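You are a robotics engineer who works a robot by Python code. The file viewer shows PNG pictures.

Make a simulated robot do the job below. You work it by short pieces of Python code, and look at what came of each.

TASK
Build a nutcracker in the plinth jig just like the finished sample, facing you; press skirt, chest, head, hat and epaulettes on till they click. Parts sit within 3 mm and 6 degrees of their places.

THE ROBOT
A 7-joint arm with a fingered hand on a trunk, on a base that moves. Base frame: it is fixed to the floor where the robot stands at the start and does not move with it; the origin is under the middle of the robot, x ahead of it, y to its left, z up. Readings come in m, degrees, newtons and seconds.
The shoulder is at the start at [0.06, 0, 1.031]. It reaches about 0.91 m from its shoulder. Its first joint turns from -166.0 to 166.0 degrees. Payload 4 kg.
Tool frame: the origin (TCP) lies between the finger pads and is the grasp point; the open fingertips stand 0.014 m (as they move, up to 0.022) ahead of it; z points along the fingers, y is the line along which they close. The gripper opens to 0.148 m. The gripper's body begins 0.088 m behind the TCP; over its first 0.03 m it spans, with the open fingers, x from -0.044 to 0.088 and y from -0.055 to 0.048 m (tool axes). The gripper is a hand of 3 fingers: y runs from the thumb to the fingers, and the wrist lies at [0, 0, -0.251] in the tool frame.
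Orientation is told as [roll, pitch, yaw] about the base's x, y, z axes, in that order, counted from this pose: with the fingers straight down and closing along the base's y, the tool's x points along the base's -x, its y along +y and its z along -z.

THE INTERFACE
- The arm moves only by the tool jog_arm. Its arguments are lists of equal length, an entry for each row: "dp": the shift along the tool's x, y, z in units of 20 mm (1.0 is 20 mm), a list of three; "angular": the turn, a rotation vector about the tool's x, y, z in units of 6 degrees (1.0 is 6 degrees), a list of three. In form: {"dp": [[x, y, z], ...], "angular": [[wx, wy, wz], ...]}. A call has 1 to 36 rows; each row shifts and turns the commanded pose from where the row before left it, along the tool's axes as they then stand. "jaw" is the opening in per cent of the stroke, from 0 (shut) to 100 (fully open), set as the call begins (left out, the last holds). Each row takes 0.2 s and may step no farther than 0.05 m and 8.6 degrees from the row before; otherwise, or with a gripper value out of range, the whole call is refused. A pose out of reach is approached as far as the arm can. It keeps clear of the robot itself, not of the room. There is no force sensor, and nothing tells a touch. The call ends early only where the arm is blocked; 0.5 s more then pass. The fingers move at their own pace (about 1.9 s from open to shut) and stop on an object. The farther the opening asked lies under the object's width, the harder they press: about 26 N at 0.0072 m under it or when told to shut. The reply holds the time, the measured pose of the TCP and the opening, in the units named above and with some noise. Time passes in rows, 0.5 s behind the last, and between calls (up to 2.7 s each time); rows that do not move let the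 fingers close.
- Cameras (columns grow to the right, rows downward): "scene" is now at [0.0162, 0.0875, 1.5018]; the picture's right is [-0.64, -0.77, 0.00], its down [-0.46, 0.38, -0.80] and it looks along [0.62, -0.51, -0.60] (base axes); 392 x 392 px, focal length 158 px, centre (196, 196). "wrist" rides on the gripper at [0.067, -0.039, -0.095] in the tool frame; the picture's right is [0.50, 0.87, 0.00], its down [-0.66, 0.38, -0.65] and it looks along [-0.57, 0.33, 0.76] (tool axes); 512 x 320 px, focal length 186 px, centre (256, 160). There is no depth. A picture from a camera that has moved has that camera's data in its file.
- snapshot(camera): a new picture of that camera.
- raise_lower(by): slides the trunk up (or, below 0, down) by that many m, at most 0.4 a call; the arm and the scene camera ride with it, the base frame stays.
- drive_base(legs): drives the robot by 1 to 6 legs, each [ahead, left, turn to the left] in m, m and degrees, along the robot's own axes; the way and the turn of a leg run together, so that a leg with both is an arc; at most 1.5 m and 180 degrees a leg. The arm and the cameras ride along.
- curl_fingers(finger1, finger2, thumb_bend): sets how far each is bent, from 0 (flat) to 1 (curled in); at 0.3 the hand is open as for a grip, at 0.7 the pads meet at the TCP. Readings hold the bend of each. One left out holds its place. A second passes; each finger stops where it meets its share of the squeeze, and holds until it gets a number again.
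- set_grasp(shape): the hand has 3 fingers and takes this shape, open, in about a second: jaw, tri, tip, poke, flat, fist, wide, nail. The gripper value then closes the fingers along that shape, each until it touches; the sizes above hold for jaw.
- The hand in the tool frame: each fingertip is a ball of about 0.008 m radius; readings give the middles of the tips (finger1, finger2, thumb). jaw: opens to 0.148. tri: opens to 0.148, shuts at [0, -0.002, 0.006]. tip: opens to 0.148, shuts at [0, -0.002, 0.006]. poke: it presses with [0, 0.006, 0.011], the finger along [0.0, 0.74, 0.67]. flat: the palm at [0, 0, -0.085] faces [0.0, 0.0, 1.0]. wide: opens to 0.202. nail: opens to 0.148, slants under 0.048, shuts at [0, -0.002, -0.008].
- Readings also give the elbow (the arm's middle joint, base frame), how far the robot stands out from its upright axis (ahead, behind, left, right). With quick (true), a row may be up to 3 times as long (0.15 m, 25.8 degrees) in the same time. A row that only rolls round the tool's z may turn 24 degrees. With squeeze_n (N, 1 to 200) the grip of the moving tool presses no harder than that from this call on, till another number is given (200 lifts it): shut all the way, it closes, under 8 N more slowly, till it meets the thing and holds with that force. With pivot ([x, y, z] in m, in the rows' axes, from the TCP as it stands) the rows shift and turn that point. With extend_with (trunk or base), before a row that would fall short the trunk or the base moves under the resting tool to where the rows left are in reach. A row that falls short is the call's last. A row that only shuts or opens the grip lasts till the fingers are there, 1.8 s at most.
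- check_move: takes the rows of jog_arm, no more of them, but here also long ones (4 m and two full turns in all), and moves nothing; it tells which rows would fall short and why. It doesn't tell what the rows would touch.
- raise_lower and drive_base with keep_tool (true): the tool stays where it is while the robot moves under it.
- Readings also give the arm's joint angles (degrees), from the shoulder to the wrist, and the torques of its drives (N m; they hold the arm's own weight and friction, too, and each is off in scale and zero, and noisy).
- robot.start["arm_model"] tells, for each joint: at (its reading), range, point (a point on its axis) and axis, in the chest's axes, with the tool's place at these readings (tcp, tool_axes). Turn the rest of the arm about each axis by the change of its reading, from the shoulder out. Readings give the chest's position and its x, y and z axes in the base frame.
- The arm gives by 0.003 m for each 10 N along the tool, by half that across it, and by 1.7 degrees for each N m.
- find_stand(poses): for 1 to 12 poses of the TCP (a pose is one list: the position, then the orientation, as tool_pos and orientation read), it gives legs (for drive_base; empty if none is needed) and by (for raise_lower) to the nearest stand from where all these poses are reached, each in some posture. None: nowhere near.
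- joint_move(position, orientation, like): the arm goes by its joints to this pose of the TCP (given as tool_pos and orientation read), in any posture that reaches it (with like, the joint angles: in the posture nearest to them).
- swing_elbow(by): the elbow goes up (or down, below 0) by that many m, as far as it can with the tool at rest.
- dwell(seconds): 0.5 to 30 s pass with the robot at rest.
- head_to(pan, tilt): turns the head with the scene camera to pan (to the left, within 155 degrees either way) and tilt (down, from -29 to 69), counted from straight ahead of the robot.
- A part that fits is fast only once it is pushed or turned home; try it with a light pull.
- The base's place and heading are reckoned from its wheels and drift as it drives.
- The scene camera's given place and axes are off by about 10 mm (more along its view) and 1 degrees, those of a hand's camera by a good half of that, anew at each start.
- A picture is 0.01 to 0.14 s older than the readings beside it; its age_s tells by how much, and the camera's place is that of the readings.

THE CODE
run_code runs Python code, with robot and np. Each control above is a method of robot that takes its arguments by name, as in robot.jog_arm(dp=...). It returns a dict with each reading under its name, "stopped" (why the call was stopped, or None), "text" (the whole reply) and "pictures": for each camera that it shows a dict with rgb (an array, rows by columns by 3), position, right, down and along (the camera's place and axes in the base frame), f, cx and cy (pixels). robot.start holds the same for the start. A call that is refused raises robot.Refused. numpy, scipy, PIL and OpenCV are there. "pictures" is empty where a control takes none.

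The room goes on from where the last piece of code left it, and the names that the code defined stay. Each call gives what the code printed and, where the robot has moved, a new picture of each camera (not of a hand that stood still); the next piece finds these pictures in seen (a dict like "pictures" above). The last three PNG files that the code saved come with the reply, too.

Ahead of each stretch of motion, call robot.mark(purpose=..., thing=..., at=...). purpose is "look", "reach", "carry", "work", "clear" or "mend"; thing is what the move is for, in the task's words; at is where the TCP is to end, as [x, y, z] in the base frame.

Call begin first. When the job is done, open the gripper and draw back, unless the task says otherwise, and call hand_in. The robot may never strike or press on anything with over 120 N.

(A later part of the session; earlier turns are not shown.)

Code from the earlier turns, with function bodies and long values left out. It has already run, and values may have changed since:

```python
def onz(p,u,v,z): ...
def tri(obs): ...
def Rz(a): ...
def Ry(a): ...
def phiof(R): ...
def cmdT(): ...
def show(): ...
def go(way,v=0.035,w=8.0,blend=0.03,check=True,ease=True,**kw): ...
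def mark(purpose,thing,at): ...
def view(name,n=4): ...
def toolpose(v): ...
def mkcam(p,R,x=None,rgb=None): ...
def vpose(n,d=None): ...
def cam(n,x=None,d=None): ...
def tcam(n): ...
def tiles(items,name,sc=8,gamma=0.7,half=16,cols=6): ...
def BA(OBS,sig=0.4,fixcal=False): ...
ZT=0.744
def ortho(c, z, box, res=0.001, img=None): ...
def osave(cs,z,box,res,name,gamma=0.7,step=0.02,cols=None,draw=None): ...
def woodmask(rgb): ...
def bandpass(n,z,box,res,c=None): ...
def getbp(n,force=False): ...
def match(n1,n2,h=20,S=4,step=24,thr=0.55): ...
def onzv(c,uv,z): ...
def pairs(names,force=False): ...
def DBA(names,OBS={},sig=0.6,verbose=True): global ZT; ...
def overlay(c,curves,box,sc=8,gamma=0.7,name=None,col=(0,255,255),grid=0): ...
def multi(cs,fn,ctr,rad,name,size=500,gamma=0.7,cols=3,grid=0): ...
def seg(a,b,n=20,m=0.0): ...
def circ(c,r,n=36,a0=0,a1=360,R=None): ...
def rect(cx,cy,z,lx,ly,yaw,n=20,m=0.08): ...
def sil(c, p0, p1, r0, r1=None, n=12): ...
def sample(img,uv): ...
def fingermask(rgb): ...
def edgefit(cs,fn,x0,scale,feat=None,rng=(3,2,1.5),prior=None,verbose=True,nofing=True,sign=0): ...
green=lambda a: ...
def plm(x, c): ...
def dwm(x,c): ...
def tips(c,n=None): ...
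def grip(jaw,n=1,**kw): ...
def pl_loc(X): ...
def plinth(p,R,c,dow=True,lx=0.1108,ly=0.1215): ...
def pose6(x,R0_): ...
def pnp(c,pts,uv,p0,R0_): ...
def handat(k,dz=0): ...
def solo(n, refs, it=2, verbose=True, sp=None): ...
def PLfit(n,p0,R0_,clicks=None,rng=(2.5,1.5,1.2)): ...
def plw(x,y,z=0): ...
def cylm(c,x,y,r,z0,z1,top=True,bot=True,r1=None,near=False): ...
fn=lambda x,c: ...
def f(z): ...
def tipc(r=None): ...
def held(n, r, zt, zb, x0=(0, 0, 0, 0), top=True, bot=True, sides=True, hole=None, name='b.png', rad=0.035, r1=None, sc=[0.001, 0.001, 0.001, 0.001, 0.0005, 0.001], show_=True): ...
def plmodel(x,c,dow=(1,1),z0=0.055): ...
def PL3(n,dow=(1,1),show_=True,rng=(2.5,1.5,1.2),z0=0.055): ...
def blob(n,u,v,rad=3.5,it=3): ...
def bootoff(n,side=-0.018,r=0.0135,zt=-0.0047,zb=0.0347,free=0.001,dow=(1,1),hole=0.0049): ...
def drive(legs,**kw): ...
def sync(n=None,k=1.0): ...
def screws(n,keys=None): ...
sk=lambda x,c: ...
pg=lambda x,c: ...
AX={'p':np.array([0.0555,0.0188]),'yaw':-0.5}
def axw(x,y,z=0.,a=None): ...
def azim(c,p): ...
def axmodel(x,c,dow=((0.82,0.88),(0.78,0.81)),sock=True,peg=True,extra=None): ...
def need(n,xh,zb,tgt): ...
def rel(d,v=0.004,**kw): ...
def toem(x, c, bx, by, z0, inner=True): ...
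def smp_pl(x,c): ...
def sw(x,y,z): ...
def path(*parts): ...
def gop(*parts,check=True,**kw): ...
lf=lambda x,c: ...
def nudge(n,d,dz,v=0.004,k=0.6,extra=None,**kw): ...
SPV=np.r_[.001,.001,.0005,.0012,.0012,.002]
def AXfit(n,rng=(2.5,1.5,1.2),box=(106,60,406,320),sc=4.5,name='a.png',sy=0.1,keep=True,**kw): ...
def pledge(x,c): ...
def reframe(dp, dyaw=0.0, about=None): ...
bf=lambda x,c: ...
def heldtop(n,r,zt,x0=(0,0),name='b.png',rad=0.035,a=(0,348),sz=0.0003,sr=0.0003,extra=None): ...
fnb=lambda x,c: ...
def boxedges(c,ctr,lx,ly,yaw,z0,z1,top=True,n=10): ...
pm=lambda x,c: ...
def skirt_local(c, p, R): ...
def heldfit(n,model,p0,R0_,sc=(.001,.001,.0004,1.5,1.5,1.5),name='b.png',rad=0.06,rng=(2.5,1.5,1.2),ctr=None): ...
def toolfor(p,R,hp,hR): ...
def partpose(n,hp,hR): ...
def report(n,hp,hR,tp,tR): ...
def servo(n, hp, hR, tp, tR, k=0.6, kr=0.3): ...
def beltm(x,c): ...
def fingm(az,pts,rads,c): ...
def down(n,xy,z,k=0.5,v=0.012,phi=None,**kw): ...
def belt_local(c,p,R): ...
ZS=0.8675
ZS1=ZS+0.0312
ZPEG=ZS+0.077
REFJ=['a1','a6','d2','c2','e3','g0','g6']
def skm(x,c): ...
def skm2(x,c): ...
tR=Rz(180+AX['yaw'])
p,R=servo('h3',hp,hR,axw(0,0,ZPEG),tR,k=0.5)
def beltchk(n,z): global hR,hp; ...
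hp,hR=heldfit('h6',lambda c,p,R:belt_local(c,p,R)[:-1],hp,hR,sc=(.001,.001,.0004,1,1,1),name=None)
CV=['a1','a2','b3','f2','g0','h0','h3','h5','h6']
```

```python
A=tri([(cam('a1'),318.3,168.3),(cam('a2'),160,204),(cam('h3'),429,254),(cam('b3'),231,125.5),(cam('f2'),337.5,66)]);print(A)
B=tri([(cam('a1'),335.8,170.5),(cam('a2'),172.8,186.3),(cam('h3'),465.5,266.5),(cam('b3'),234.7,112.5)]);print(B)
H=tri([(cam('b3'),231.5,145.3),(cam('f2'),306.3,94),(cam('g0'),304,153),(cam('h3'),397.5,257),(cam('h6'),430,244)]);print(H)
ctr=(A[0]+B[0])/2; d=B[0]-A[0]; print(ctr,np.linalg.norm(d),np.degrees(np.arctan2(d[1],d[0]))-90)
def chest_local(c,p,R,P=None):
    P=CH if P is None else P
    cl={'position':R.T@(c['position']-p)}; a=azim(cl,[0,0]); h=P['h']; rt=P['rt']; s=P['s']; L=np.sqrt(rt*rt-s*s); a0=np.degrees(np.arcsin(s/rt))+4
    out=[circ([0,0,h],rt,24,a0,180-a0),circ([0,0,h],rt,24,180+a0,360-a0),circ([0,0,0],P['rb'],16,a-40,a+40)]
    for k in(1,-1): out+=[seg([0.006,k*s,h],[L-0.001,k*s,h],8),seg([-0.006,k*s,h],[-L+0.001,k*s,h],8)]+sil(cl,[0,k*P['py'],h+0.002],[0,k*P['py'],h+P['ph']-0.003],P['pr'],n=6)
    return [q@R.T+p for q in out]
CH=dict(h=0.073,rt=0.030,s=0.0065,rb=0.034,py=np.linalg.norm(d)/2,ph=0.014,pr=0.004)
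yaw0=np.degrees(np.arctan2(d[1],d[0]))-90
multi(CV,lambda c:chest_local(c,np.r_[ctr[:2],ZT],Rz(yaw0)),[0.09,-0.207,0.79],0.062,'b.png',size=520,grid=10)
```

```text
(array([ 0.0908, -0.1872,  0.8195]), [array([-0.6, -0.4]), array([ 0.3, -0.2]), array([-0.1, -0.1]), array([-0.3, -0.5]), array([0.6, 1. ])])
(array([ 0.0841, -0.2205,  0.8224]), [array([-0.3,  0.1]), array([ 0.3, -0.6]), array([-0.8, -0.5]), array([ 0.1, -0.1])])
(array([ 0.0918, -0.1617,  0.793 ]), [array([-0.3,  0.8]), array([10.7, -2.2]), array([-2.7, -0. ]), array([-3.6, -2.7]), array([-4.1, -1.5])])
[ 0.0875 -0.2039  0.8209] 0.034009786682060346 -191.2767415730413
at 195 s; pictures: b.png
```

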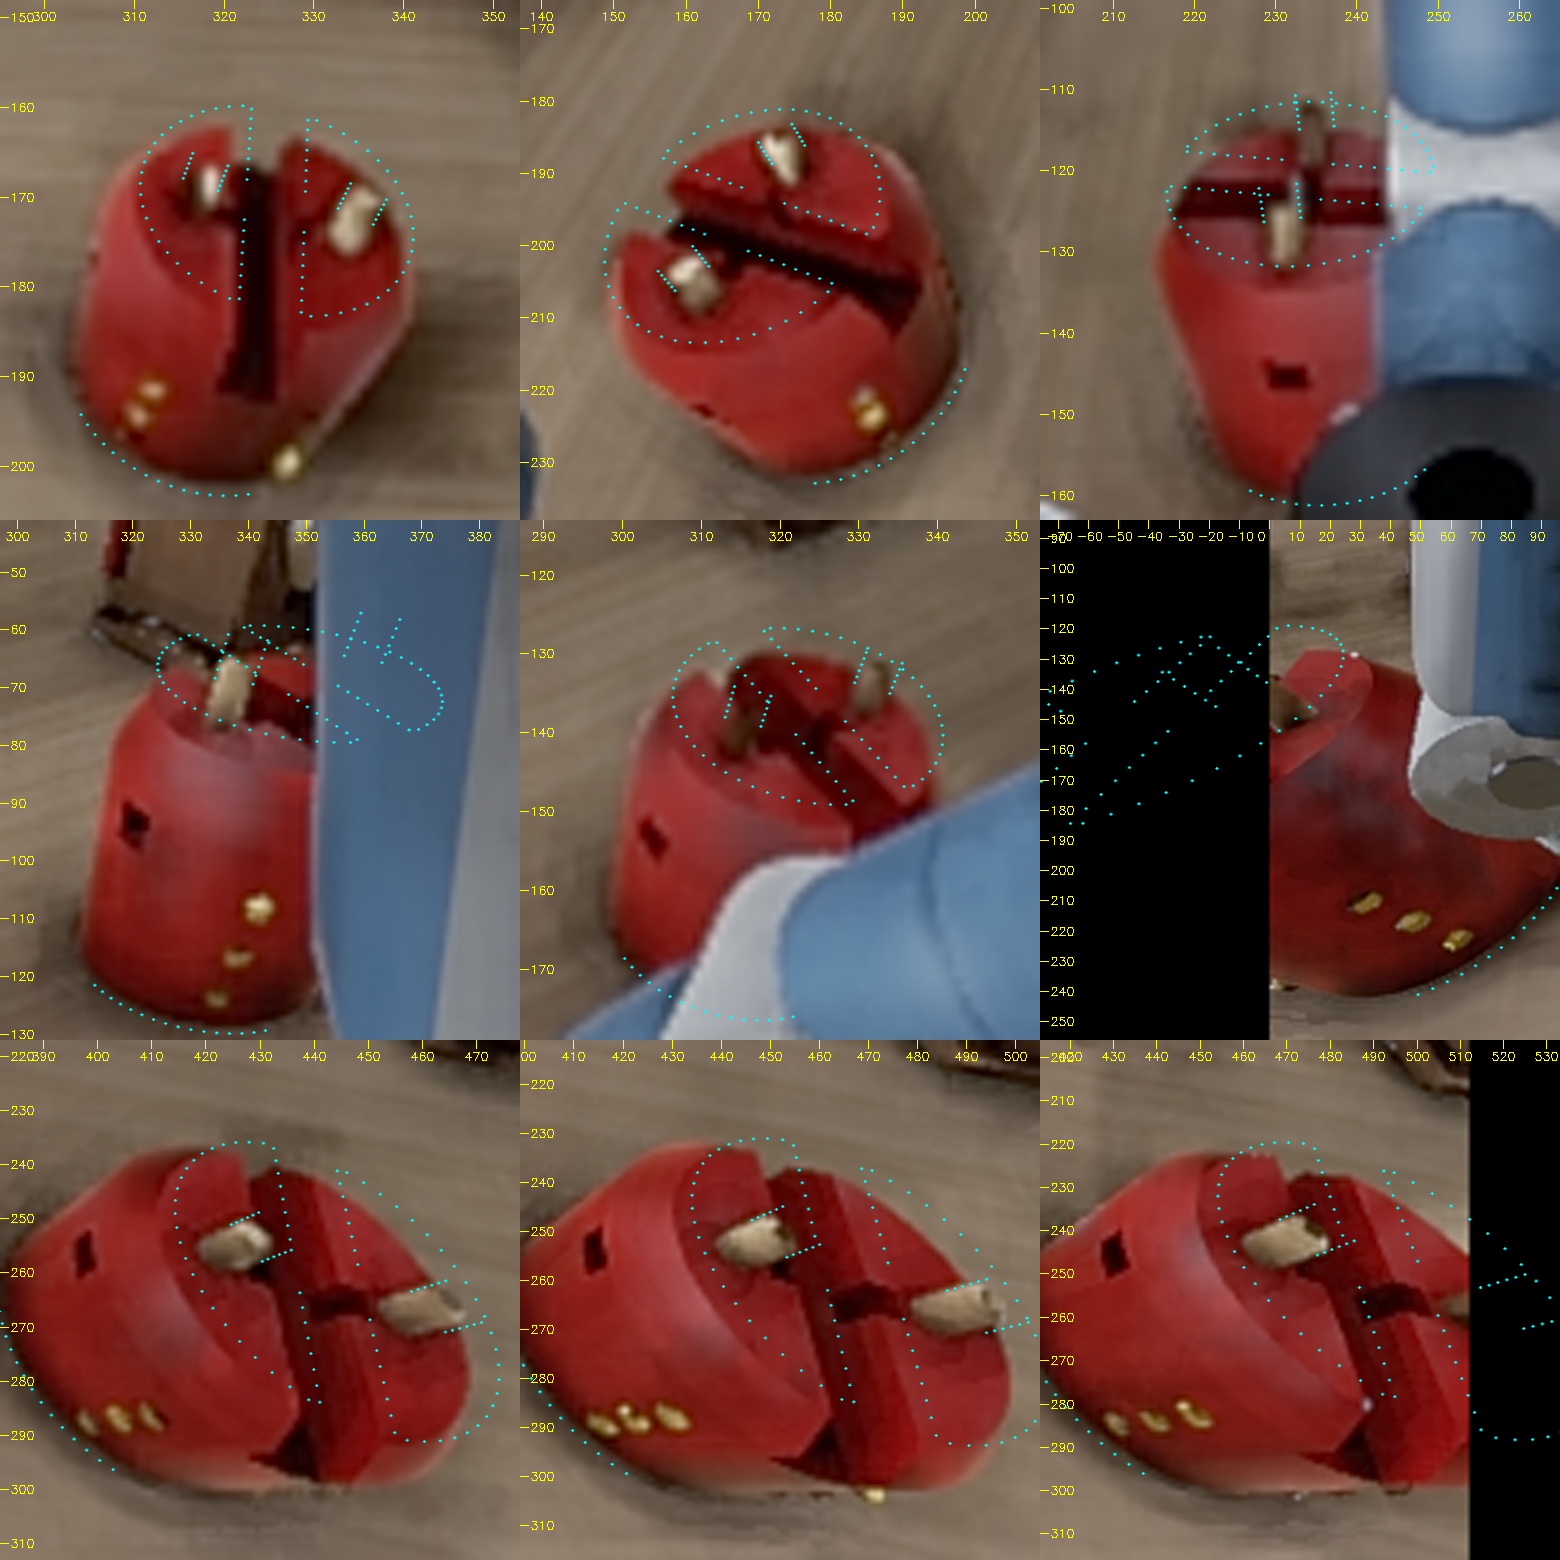

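```python
def chm(x,c):
    P=dict(CH,h=x[3],rt=x[4],s=x[5],rb=x[6],py=x[7],pr=x[8]); return chest_local(c,np.r_[x[:2],ZT],Rz(x[2]),P)
CH['ph']=0.013
xc=edgefit(['a1','a2','h3','h4','h5'],chm,[0.0875,-0.2039,169,0.066,0.029,0.0065,0.032,0.0175,0.004],[.002,.002,3,.003,.002,.001,.002,.001,.0005],rng=(3,2,1.5,1.2))
H=tri([(cam('b3'),231.5,145.3),(cam('f2'),320.3,94),(cam('g0'),304,153),(cam('h3'),397.5,257),(cam('h6'),430,244)]);print(H, Rz(xc[2]).T@(H[0]-np.r_[xc[:2],ZT]))
multi(CV,lambda c:chm(xc,c),[0.09,-0.207,0.79],0.062,'b.png',size=520,grid=10)
```

```text
fit [  0.0875  -0.2036 172.4676   0.0663   0.0296   0.0075   0.0321   0.0179   0.0037] sd [0.0001 0.0002 0.1598 0.0002 0.0001 0.0001 0.0002 0.0001 0.0001] rms 0.51
(array([ 0.0922, -0.1692,  0.7879]), [array([-0.1, -0.1]), array([-0.3, -0.2]), array([-0.2,  0.2]), array([ 0.2, -0.7]), array([0.4, 1.4])]) [-0.0001 -0.0348  0.0456]
at 195 s; pictures: b.png
```

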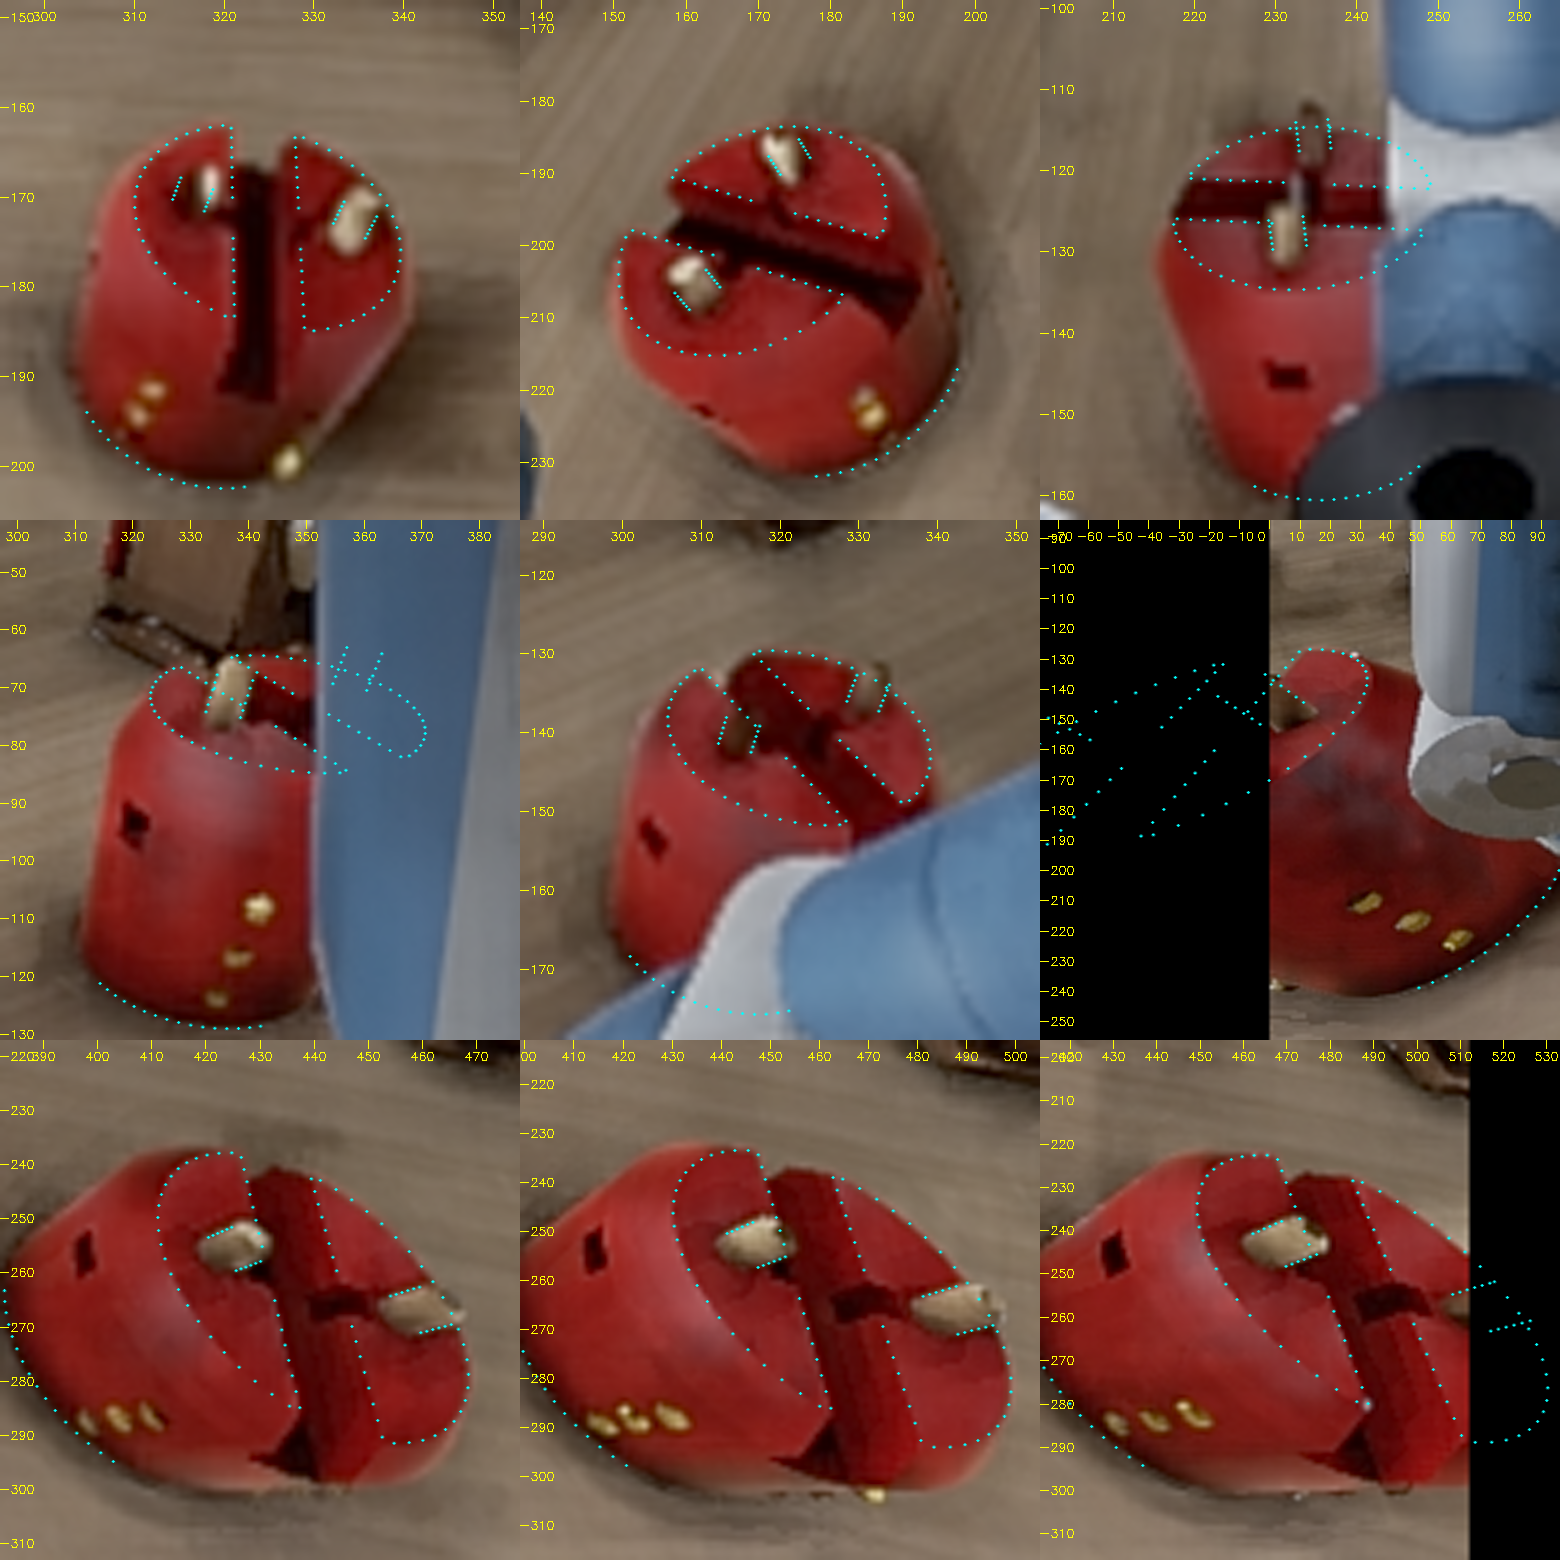

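```python
CH.update(h=xc[3],rt=xc[4],s=xc[5],rb=0.0316,py=xc[7],pr=xc[8])
pc=np.r_[xc[:2],ZT]; Rc=Rz(xc[2])
def prof(x,c): return sil(c,pc+[0,0,0.006],pc+[0,0,0.022],x[0],x[1],n=8)+sil(c,pc+[0,0,0.022],pc+[0,0,0.038],x[1],x[2],n=8)+sil(c,pc+[0,0,0.038],pc+[0,0,0.052],x[2],x[3],n=8)
x=edgefit(['f2','g0','b3'],prof,[0.032,0.0335,0.0345,0.035],[.002]*4,rng=(2,1.5))
L=lambda P:np.round(Rc.T@(P-pc)*1e3,1)
for nm,obs in dict(slotL=[(cam('a1'),319.5,191.7),(cam('h3'),428,294.2),(cam('a2'),188.3,212.5),(cam('h6'),476,293.5)],b3=[(cam('f2'),342,108),(cam('h3'),410,286.5),(cam('h0'),31.5,210.5)],b2=[(cam('f2'),338,117),(cam('h3'),404,287),(cam('h0'),47,217)],b1=[(cam('f2'),334.5,124),(cam('h3'),398,287.5),(cam('h0'),62,222.5)],
   notch=[(cam('h3'),439,266.5),(cam('h6'),486.5,257.5),(cam('g0'),323.5,143)]).items():
    P,e=tri(obs); print(nm,L(P),e)
multi(['f2','g0','b3'],lambda c:prof(x,c),[0.09,-0.207,0.79],0.062,'b.png',size=520,grid=10)
multi(['h3','h5','h6','b3'],None,sw(0,0,0.93),0.09,'a.png',size=760,grid=10,cols=2)
```

```text
fit [0.0306 0.0325 0.0336 0.035 ] sd [0.0004 0.0003 0.0002 0.0003] rms 0.25
slotL [34.8 -6.5 47.6] [array([-0.2, -0.3]), array([0.6, 0.2]), array([0.7, 0. ]), array([-0.9, -0.9])]
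b3 [16.9 -2.3 19. ] [array([-0.9,  3.8]), array([ 4.6, -3.3]), array([-5.8,  3.7])]
b2 [15.7 -2.4  4.2] [array([-0.8,  2.8]), array([ 3.8, -2.9]), array([-4.2,  3.8])]
b1 [ 14.2  -2.1 -10.5] [array([-0.8,  2.9]), array([ 3.9, -2.8]), array([-3.9,  3.5])]
notch [ 0.6  5.6 57.6] [array([-0.3, -0.2]), array([-0.2,  0.1]), array([ 0.2, -0.1])]
at 195 s; pictures: b.png, a.png
```

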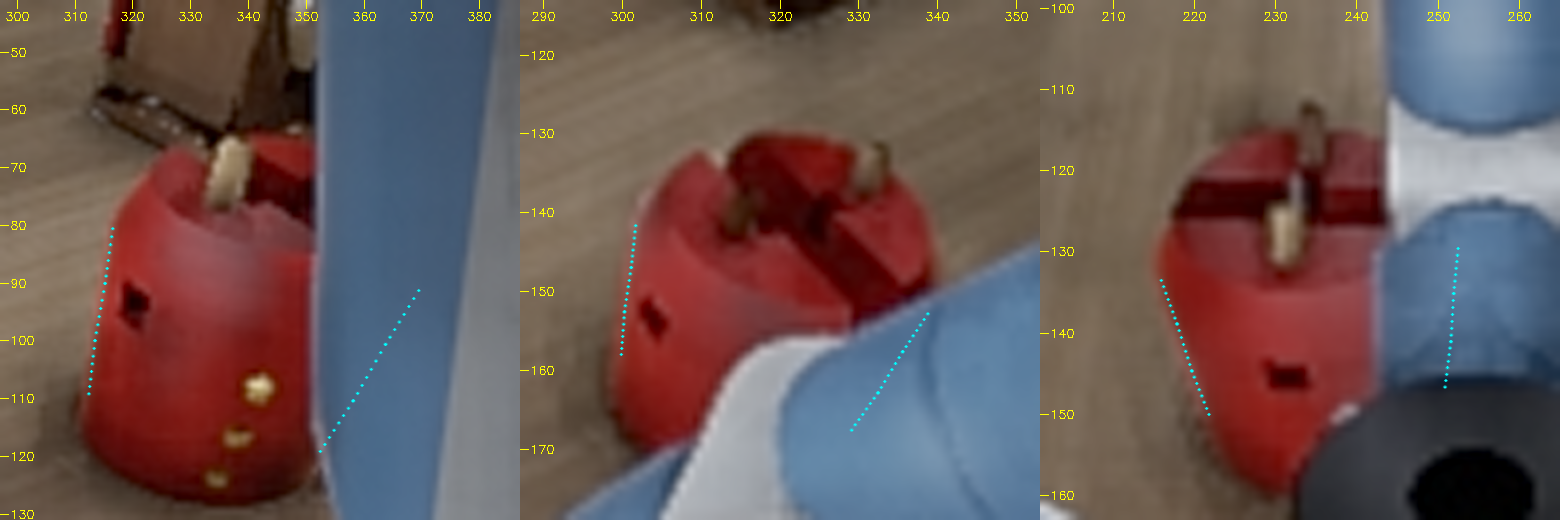

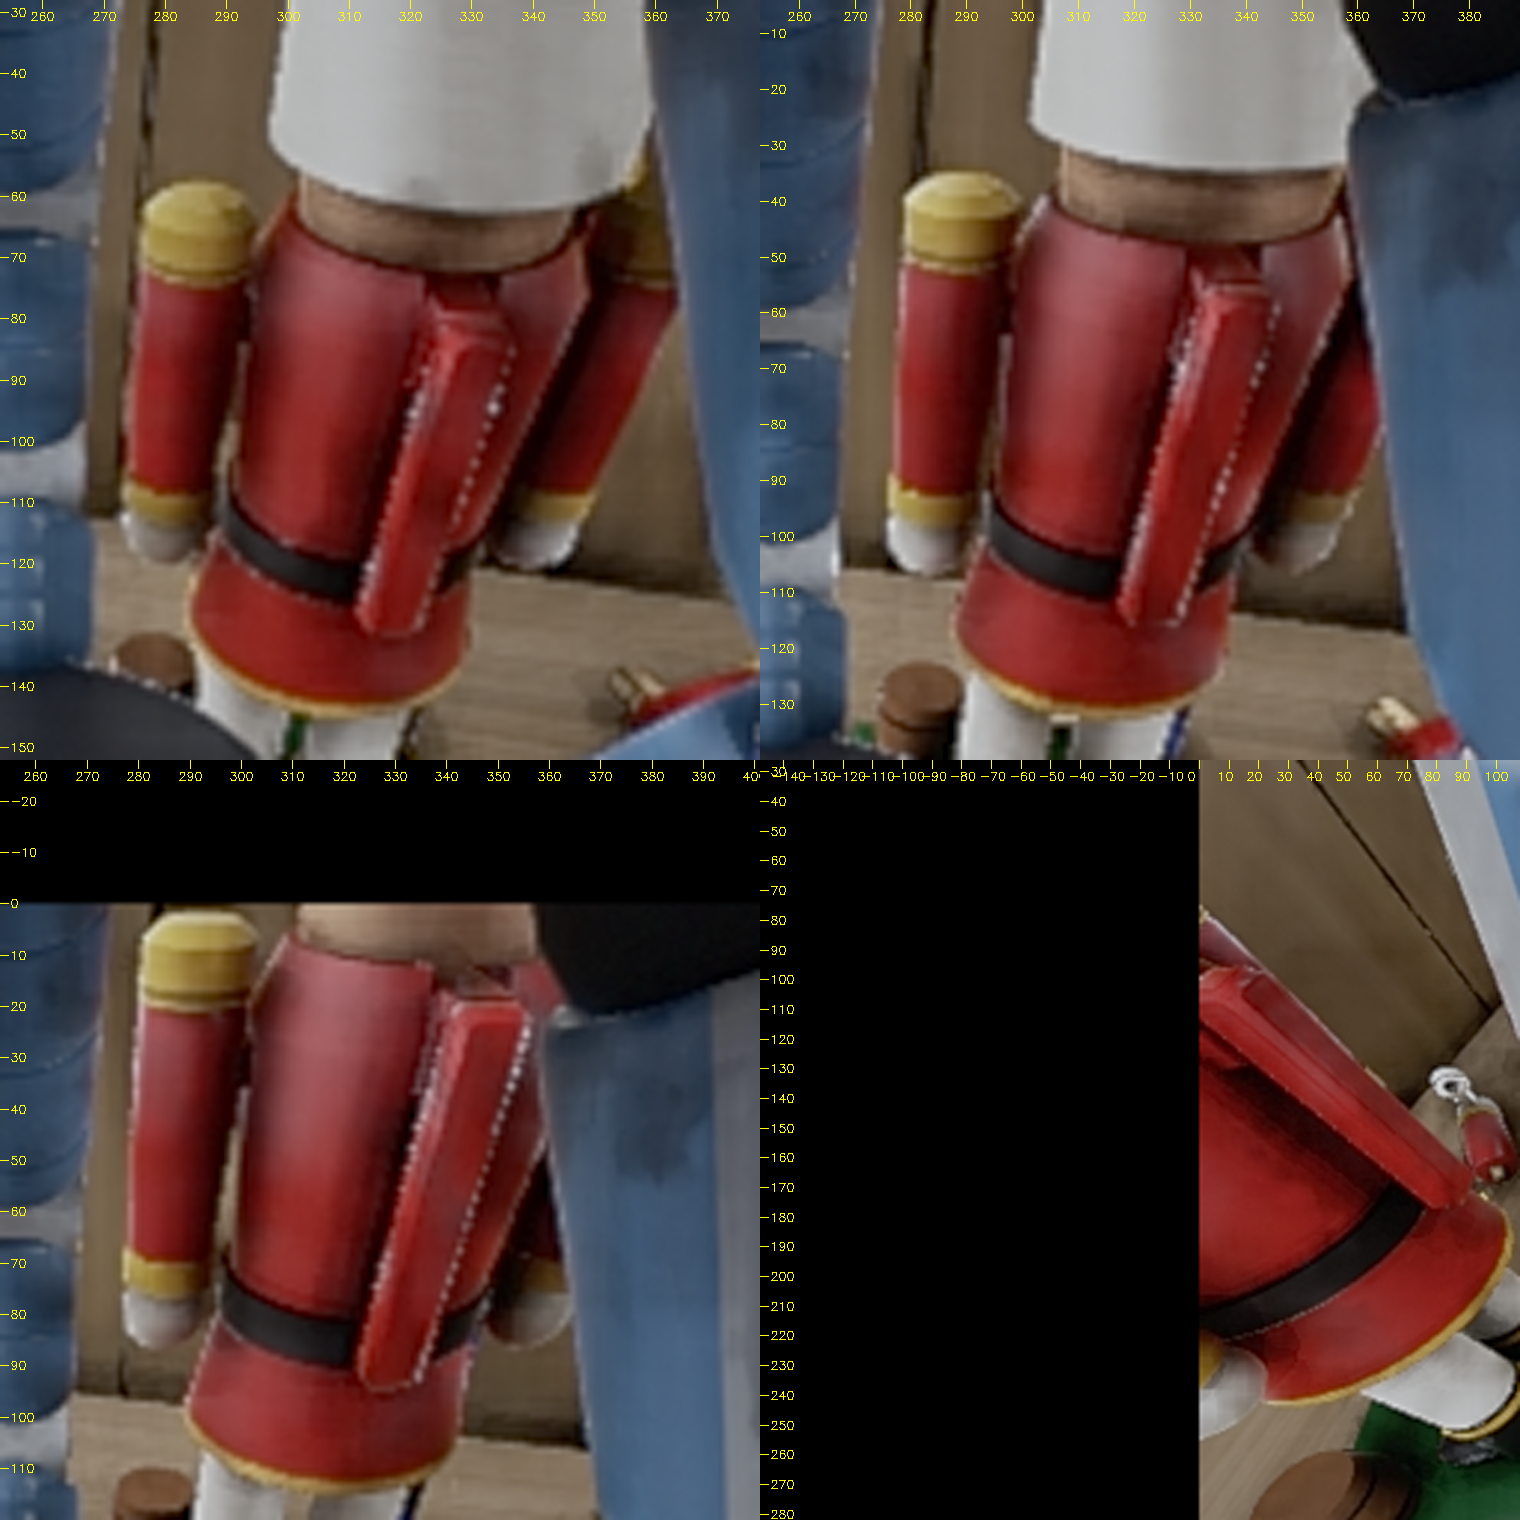

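```python
mark('clear','belt',[0.056,0.017,0.975])
grip(60)
p0=cmdT()[0]
mark('reach','chest',[0.0875,-0.2036,0.786])
gop(([(np.r_[p0[:2],0.972],None)],dict(v=0.03)),
    ([([0.062,-0.07,0.972],8),([0.082,-0.19,0.90],-5),([0.0875,-0.2036,0.85],-7.5)],dict(v=0.035,blend=0.03)))
view('i0'); solo('i0',['a1','a2','h0','h3','g0','b3'],sp=SPV)
def chm2(x,c): return chest_local(c,np.r_[x[:2],ZT],Rz(x[2]))
x=edgefit(['i0'],chm2,xc[:3],[.002,.002,2],rng=(2.5,1.5,1.2))
overlay(cam('i0'),chm2(x,cam('i0')),(0,0,512,320),3,name='a.png',grid=20)
```

```text
t 196.5 T [0.0551 0.0182 0.9112] rpy [  1.5  -0.5 -15.7] phi 14.3 err mm [-0.4  2.4 -1.1] deg [-0.11 -0.03 -0.25] w 0.0879 stop None
  q [-47.8, 19.8, -37.9, 134.0, 25.6, 31.6, -84.8] tau [-0.13, -12.55, -1.04, -4.16, -0.04, 0.04, -0.04] bend [0.46, 0.46, 0.46]
  tips [[0.0444, 0.0259, 0.0063], [-0.0455, 0.026, 0.006], [-0.0002, -0.0514, 0.0051]]
t 199.7 T [ 0.0904 -0.2006  0.8497] rpy [  0.    0.  -37.6] phi -7.6 err mm [ 2.9  3.  -0.3] deg [ 0.    0.   -0.09] w 0.088 stop None
  q [-8.7, 37.0, -35.6, 123.8, 42.0, 31.7, -110.7] tau [-0.32, -17.62, -1.69, -3.21, 0.03, -0.06, -0.07] bend [0.46, 0.46, 0.46]
i0 mount [ 0.0687 -0.0382 -0.0966] [-37.08 -21.43  57.45] | vs cmd [ 0.0683 -0.034  -0.0963] [-37.07 -21.47  57.53]
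i0 matches [('a1', 37), ('a2', 34), ('h0', 32), ('h3', 28), ('g0', 23), ('b3', 9)] d [-0.93 -0.9   0.32] [ 0.04  0.02 -0.16] rms 0.3 pose [ 0.089  -0.2008  0.8508]
fit [  0.0871  -0.2038 173.9087] sd [0.0001 0.0001 0.2266] rms 0.56
at 200 s; pictures: scene, wrist, a.png
```

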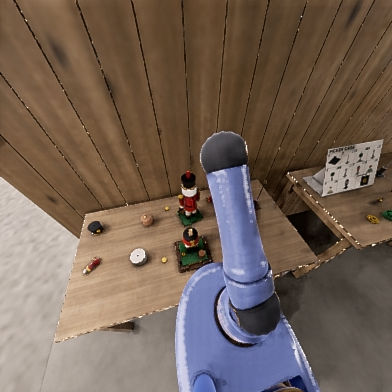

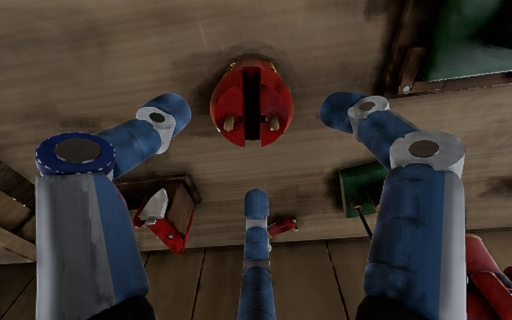

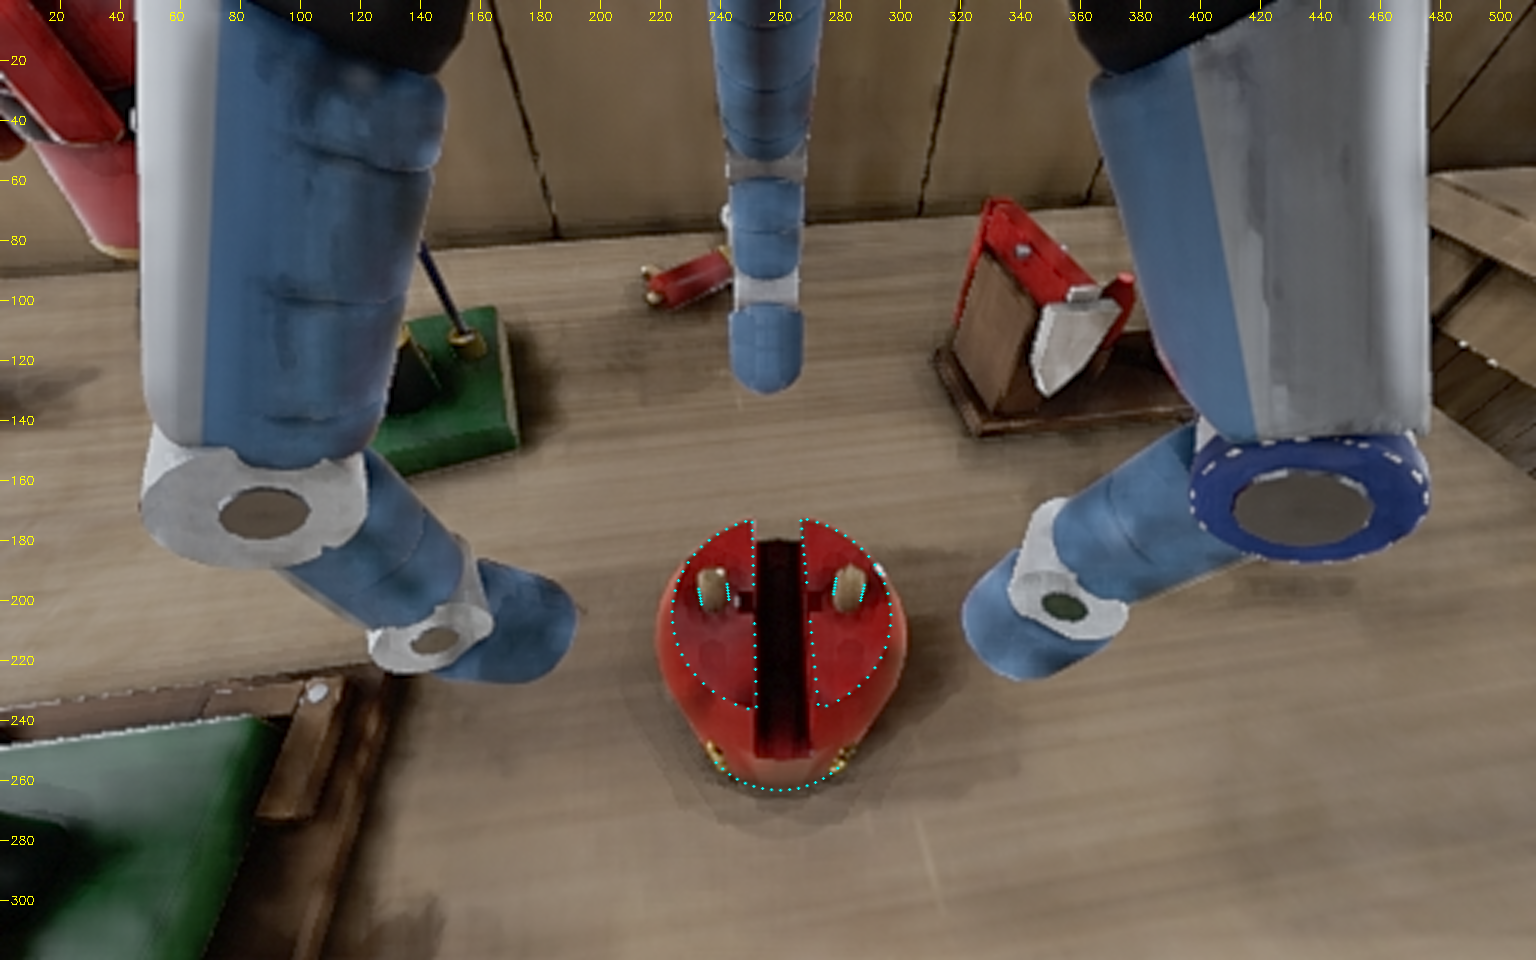

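```python
xc[:3]=[0.0872,-0.2037,173.6]
down('i0',xc[:2]+[0,-0.0008],ZT+0.0445,phi=-6.4,v=0.016)
grip(0,squeeze_n=200)
view('i1'); solo('i1',['i0','a1','a2','h0','h3','g0'],sp=SPV)
pt,Rt=vpose('i1'); hp=Rt.T@(np.r_[xc[:2],ZT]-pt); hR=Rt.T@Rz(xc[2])
chl=lambda c,p,R:[q for i,q in enumerate(chest_local(c,p,R)) if i!=2]
hp,hR=heldfit('i1',chl,hp,hR,sc=(.001,.001,.0004,.5,.5,1.5),name=None,rng=(3,2.5,1.5,1.2))
multi([tcam('i1')],lambda c:chest_local(c,hp,hR),[0,0,-0.01],0.06,'b.png',size=1000,gamma=0.6,grid=10)
print(hp,partpose('i1',hp,hR))
```

```text
t 201.4 T [ 0.0878 -0.2042  0.7862] rpy [  0.   -0.1 -36.4] phi -6.4 err mm [ 1.3  1.7 -0.6] deg [-0.06 -0.08  0.01] w 0.088 stop None
  q [-0.1, 45.3, -25.5, 122.3, 50.6, 23.4, -120.2] tau [0.16, -18.21, -1.5, -2.56, 0.02, -0.06, -0.06] bend [0.46, 0.46, 0.46]
t 202.9 T [ 0.0876 -0.2047  0.7854] rpy [  0.1  -0.1 -36.4] phi -6.4 err mm [ 1.2  1.2 -1.4] deg [ 0.02 -0.14  0.01] w 0.0633 stop None
  q [0.0, 45.3, -25.4, 122.3, 50.7, 23.3, -120.3] tau [0.07, -19.01, -1.62, -3.02, -0.04, -0.01, -0.04] bend [0.53, 0.53, 0.53]
  tips [[0.033, 0.0204, 0.0053], [-0.0351, 0.02, 0.0052], [-0.0002, -0.0372, 0.0052]]
i1 mount [ 0.0666 -0.0372 -0.0963] [-36.79 -21.34  57.37] | vs cmd [ 0.0666 -0.0357 -0.0947] [-36.94 -21.38  57.35]
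i1 matches [('i0', 68), ('a1', 25), ('a2', 28), ('h0', 30), ('h3', 12), ('g0', 17)] d [-0.32 -0.39  0.29] [ 0.02  0.02 -0.11] rms 0.25 pose [ 0.0879 -0.2046  0.7862]
fit [ 0.0009  0.0005  0.044  -0.0982  0.1394  0.9595] sd [0.0003 0.0002 0.0001 0.1769 0.2184 0.1665] rms 0.49
[0.0009 0.0005 0.044 ] (array([ 0.0875, -0.2037,  0.7422]), array([[-0.9918, -0.1281,  0.0009],
       [ 0.1281, -0.9918, -0.0028],
       [ 0.0013, -0.0027,  1.    ]]))
at 203 s; pictures: scene, wrist, b.png
```

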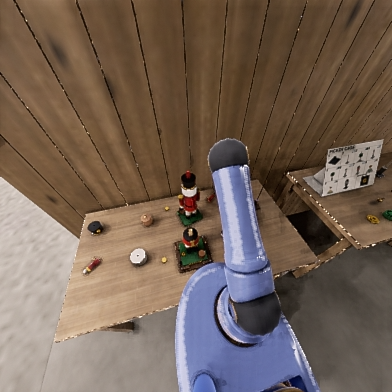

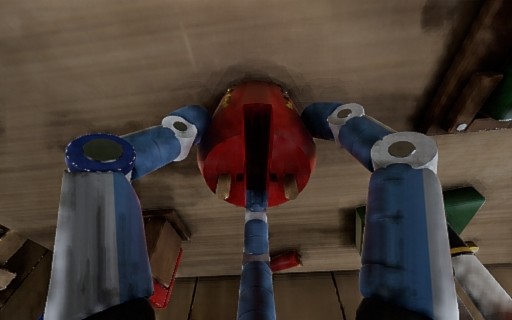

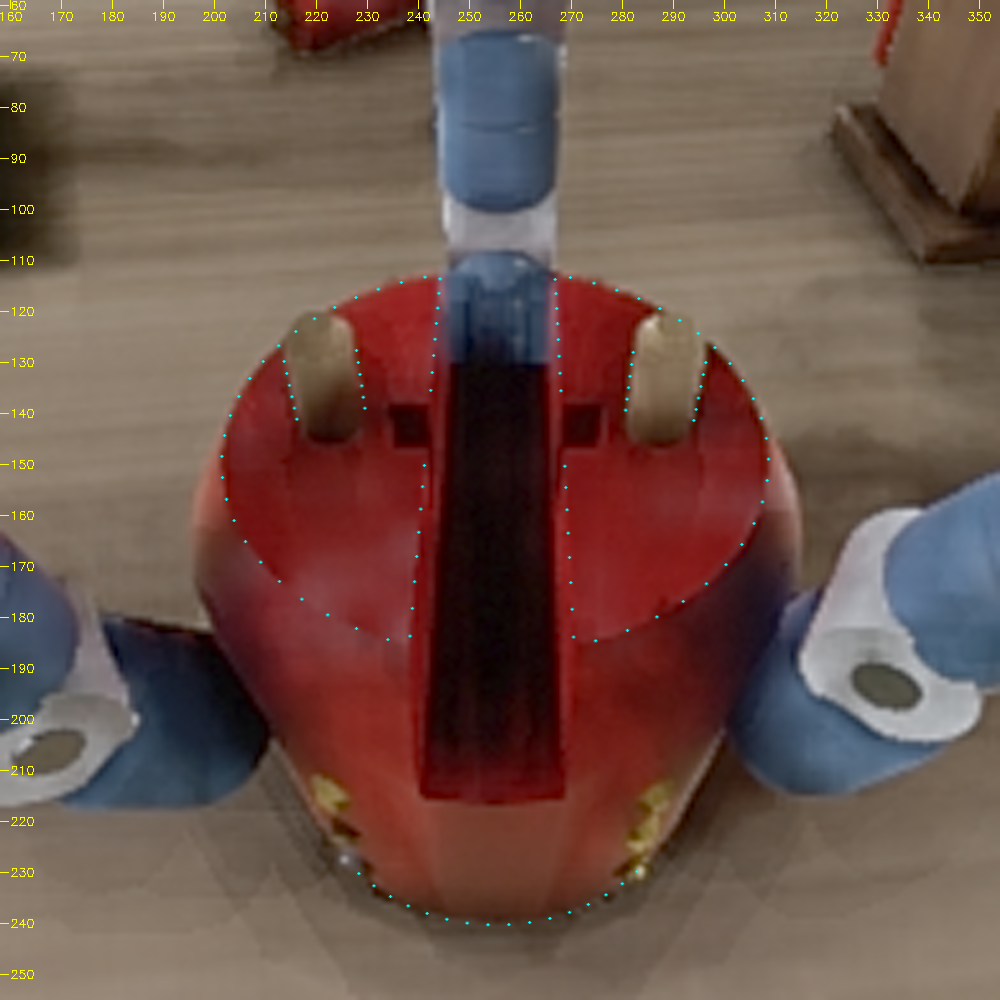

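```python
c=tcam('i1'); cl=dict(c,position=hR.T@(c['position']-hp),right=hR.T@c['right'],down=hR.T@c['down'],along=hR.T@c['along'])
for u,v in ((234.2,138.5),(234,146.6),(275.8,138.3),(276,146.6)): print(np.round(onz(cl,u,v,CH['h'])*1e3,1))
ZB=ZS1+0.0118
AX['p']=np.array([0.0564,0.0189])
tR=Rz(180+AX['yaw']); pd,Rd=toolfor(axw(0,0,ZPEG+0.012),tR,hp,hR); print(pd,phiof(Rd))
mark('carry','chest',toolfor(axw(0,0,ZB),tR,hp,hR)[0])
p0=cmdT()[0]
gop(([(p0+[0,0,0.05],None),([0.08,-0.17,0.98],-4),([0.062,-0.07,1.014],-1),(pd+[0,-0.012,0.008],Rd),(pd+[0,-0.002,0],Rd)],dict(v=0.035,blend=0.03)))
def skfit(n,name='a.png',extra=None,arcs=(60,70)):
    f=lambda x,c:[circ([x[0],x[1],ZS+0.002],0.0396,24,azim(c,x)-arcs[1],azim(c,x)+arcs[1]),circ(axw(-0.028,0.048,0.7865,np.r_[x[:2],AX['yaw']]),0.0036,16,0,338)]
    x=edgefit([n],f,AX['p'],[.002,.002],rng=(2,1.5,1.2))
    if name: overlay(cam(n),f(x,cam(n))+[circ([x[0],x[1],ZB],0.0337,24,110,250)]+(extra or []),(156,100,356,320),5,name=name,grid=20)
    return x
REFJ=['a1','a6','d2','c2','e3','g0','g6','h3']
view('i2'); solo('i2',REFJ,sp=SPV)
hp,hR=heldfit('i2',chest_local,hp,hR,sc=(.001,.001,.0004,1,1,1),name=None); print(hp)
x=skfit('i2',extra=chest_local(cam('i2'),*partpose('i2',hp,hR)))
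report('i2',hp,hR,np.r_[x,ZPEG],tR)
```

```text
[ -3.4 -12.   66.3]
[  3.2 -11.6  66.3]
[-3.7 11.9 66.3]
[ 3.1 11.6 66.3]
[0.0568 0.0182 1.0005] 0.5313480489915037
t 205.9 T [0.0574 0.018  1.0003] rpy [ -0.1  -0.4 -29.6] phi 0.4 err mm [ 0.6  1.8 -0.2] deg [-0.13 -0.17 -0.12] w 0.0632 stop None
  q [-60.4, 7.2, -48.4, 128.2, 6.8, 47.0, -52.8] tau [0.23, -9.15, -0.53, -6.02, 0.0, -0.03, -0.05] bend [0.53, 0.53, 0.53]
i2 mount [ 0.0692 -0.0383 -0.0954] [-37.1  -21.48  57.27] | vs cmd [ 0.07   -0.0363 -0.095 ] [-37.17 -21.72  57.32]
i2 matches [('a1', 46), ('a6', 24), ('d2', 33), ('c2', 40), ('e3', 49), ('g0', 24), ('g6', 13), ('h3', 63)] d [ 0.74 -1.63 -0.88] [-0.02  0.07 -0.13] rms 0.26 pose [0.0574 0.017  0.9996]
fit [ 0.0007  0.001   0.0433  0.3512 -0.2078 -0.5416] sd [0.0001 0.0001 0.0001 0.1263 0.1256 0.1726] rms 0.62
[0.0007 0.001  0.0433]
fit [0.0565 0.0184] sd [0.0001 0.0001] rms 0.39
part at [0.0575 0.0179 0.9563] need mm [ -1.1   0.5 -11.8] deg [ 0.61  0.21 -0.3 ] tips (array([-0.0009,  0.001 ]), np.float64(0.039070909282203324))
at 206 s; pictures: scene, wrist, a.png
```

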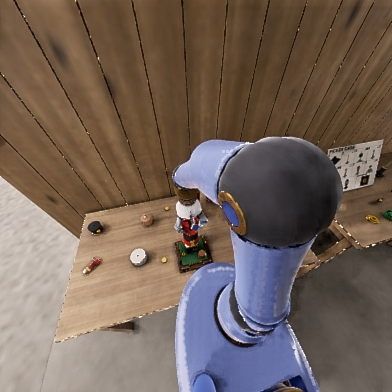

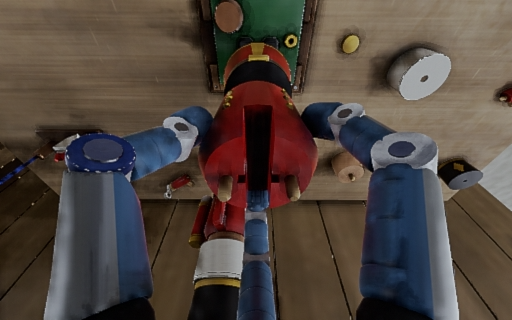

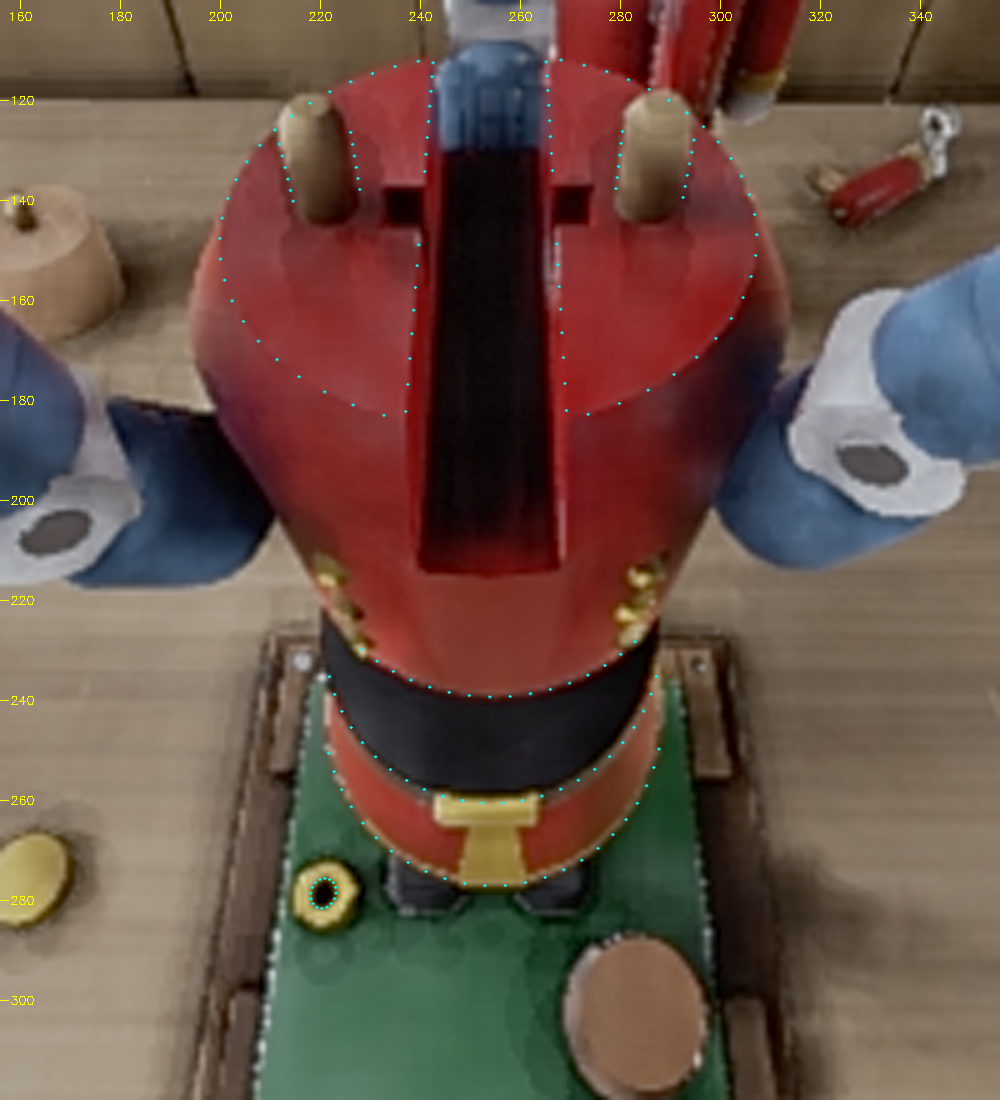

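```python
AX['p']=np.array([0.0564,0.0186])
p,R=servo('i2',hp,hR,axw(0,0,ZPEG),tR,k=0.3); print(p-cmdT()[0])
go([(p+[0,0,0.005],R),(p+[0,0,-0.010],R)],v=0.004,blend=0.0003)
def chchk(n,z,name='a.png'):
    global hp,hR
    view(n); solo(n,REFJ,sp=SPV)
    hp,hR=heldfit(n,chest_local,hp,hR,sc=(.001,.001,.0004,1,1,1),name=None); print(hp)
    x=skfit(n,name=name,extra=chest_local(cam(n),*partpose(n,hp,hR)))
    report(n,hp,hR,np.r_[x,z],tR); return x
x=chchk('i3',ZB,None)
```

```text
[-0.0008  0.0005 -0.0121]
t 207.6 T [0.0561 0.0184 0.9784] rpy [  0.3   0.3 -29.6] phi 0.4 err mm [ 0.1  1.7 -0. ] deg [0.02 0.09 0.25] w 0.0632 stop None
  q [-60.3, 11.2, -49.9, 129.5, 12.9, 44.0, -58.6] tau [-0.33, -10.31, -0.66, -6.15, 0.12, -0.39, -0.01] bend [0.53, 0.53, 0.53]
i3 mount [ 0.0672 -0.038  -0.0948] [-37.   -21.47  57.49] | vs cmd [ 0.0677 -0.0366 -0.0949] [-36.96 -21.32  57.27]
i3 matches [('a1', 41), ('a6', 23), ('d2', 26), ('c2', 37), ('e3', 45), ('g0', 20), ('g6', 9), ('h3', 53)] d [ 0.76 -0.94  0.53] [ 0.01  0.01 -0.05] rms 0.27 pose [0.057  0.0178 0.9788]
fit [ 0.0008  0.0006  0.0432  0.5015  0.1602 -0.1732] sd [0.0001 0.0001 0.0001 0.113  0.1159 0.1652] rms 0.57
[0.0008 0.0006 0.0432]
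fit [0.0565 0.0186] sd [0.0001 0.0001] rms 0.44
part at [0.0566 0.019  0.9357] need mm [ -0.1  -0.5 -25.2] deg [ 0.22 -0.58 -0.44] tips (array([-0.0009,  0.001 ]), np.float64(0.039070909282203324))
at 208 s; pictures: scene, wrist
```

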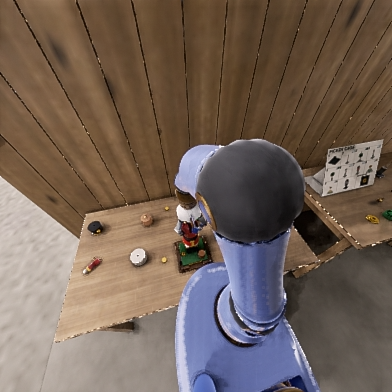

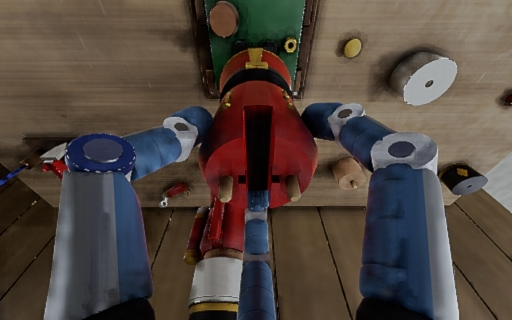

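```python
mark('work','chest',toolfor(axw(0,0,ZB),tR,hp,hR)[0])
c_,R_=cmdT(); go([(c_+[0,-0.0002,-0.0255],Ry(-0.3)@R_)],v=0.006)
x=chchk('i4',ZB)
```

```text
t 209.3 T [0.0566 0.0188 0.9547] rpy [  0.4  -0.3 -30.1] phi -0.1 err mm [0.6 2.3 1.8] deg [-0.19 -0.18 -0.25] w 0.0632 stop None
  q [-57.6, 14.7, -47.3, 131.3, 17.3, 39.5, -62.0] tau [-0.89, -9.64, -0.09, -5.16, 0.69, -0.9, -0.02] bend [0.53, 0.53, 0.53]
i4 mount [ 0.068  -0.0371 -0.095 ] [-36.99 -21.28  57.39] | vs cmd [ 0.0692 -0.0344 -0.0965] [-37.02 -21.63  57.53]
i4 matches [('a1', 41), ('a6', 20), ('d2', 24), ('c2', 34), ('e3', 46), ('g0', 20), ('g6', 15), ('h3', 52)] d [ 0.22 -1.78 -0.07] [-0.06  0.04 -0.06] rms 0.3 pose [0.0568 0.0179 0.9546]
fit [ 0.0007  0.0005  0.0429 -0.0523 -0.1087 -0.1601] sd [0.0001 0.0001 0.0001 0.1202 0.1263 0.191 ] rms 0.61
[0.0007 0.0005 0.0429]
fit [0.057  0.0187] sd [0.0001 0.0001] rms 0.6
part at [0.0568 0.0188 0.9117] need mm [ 0.1 -0.1 -1.2] deg [ 0.46  0.04 -0.18] tips (array([-0.0009,  0.001 ]), np.float64(0.039070909282203324))
at 209 s; pictures: scene, wrist, a.png
```

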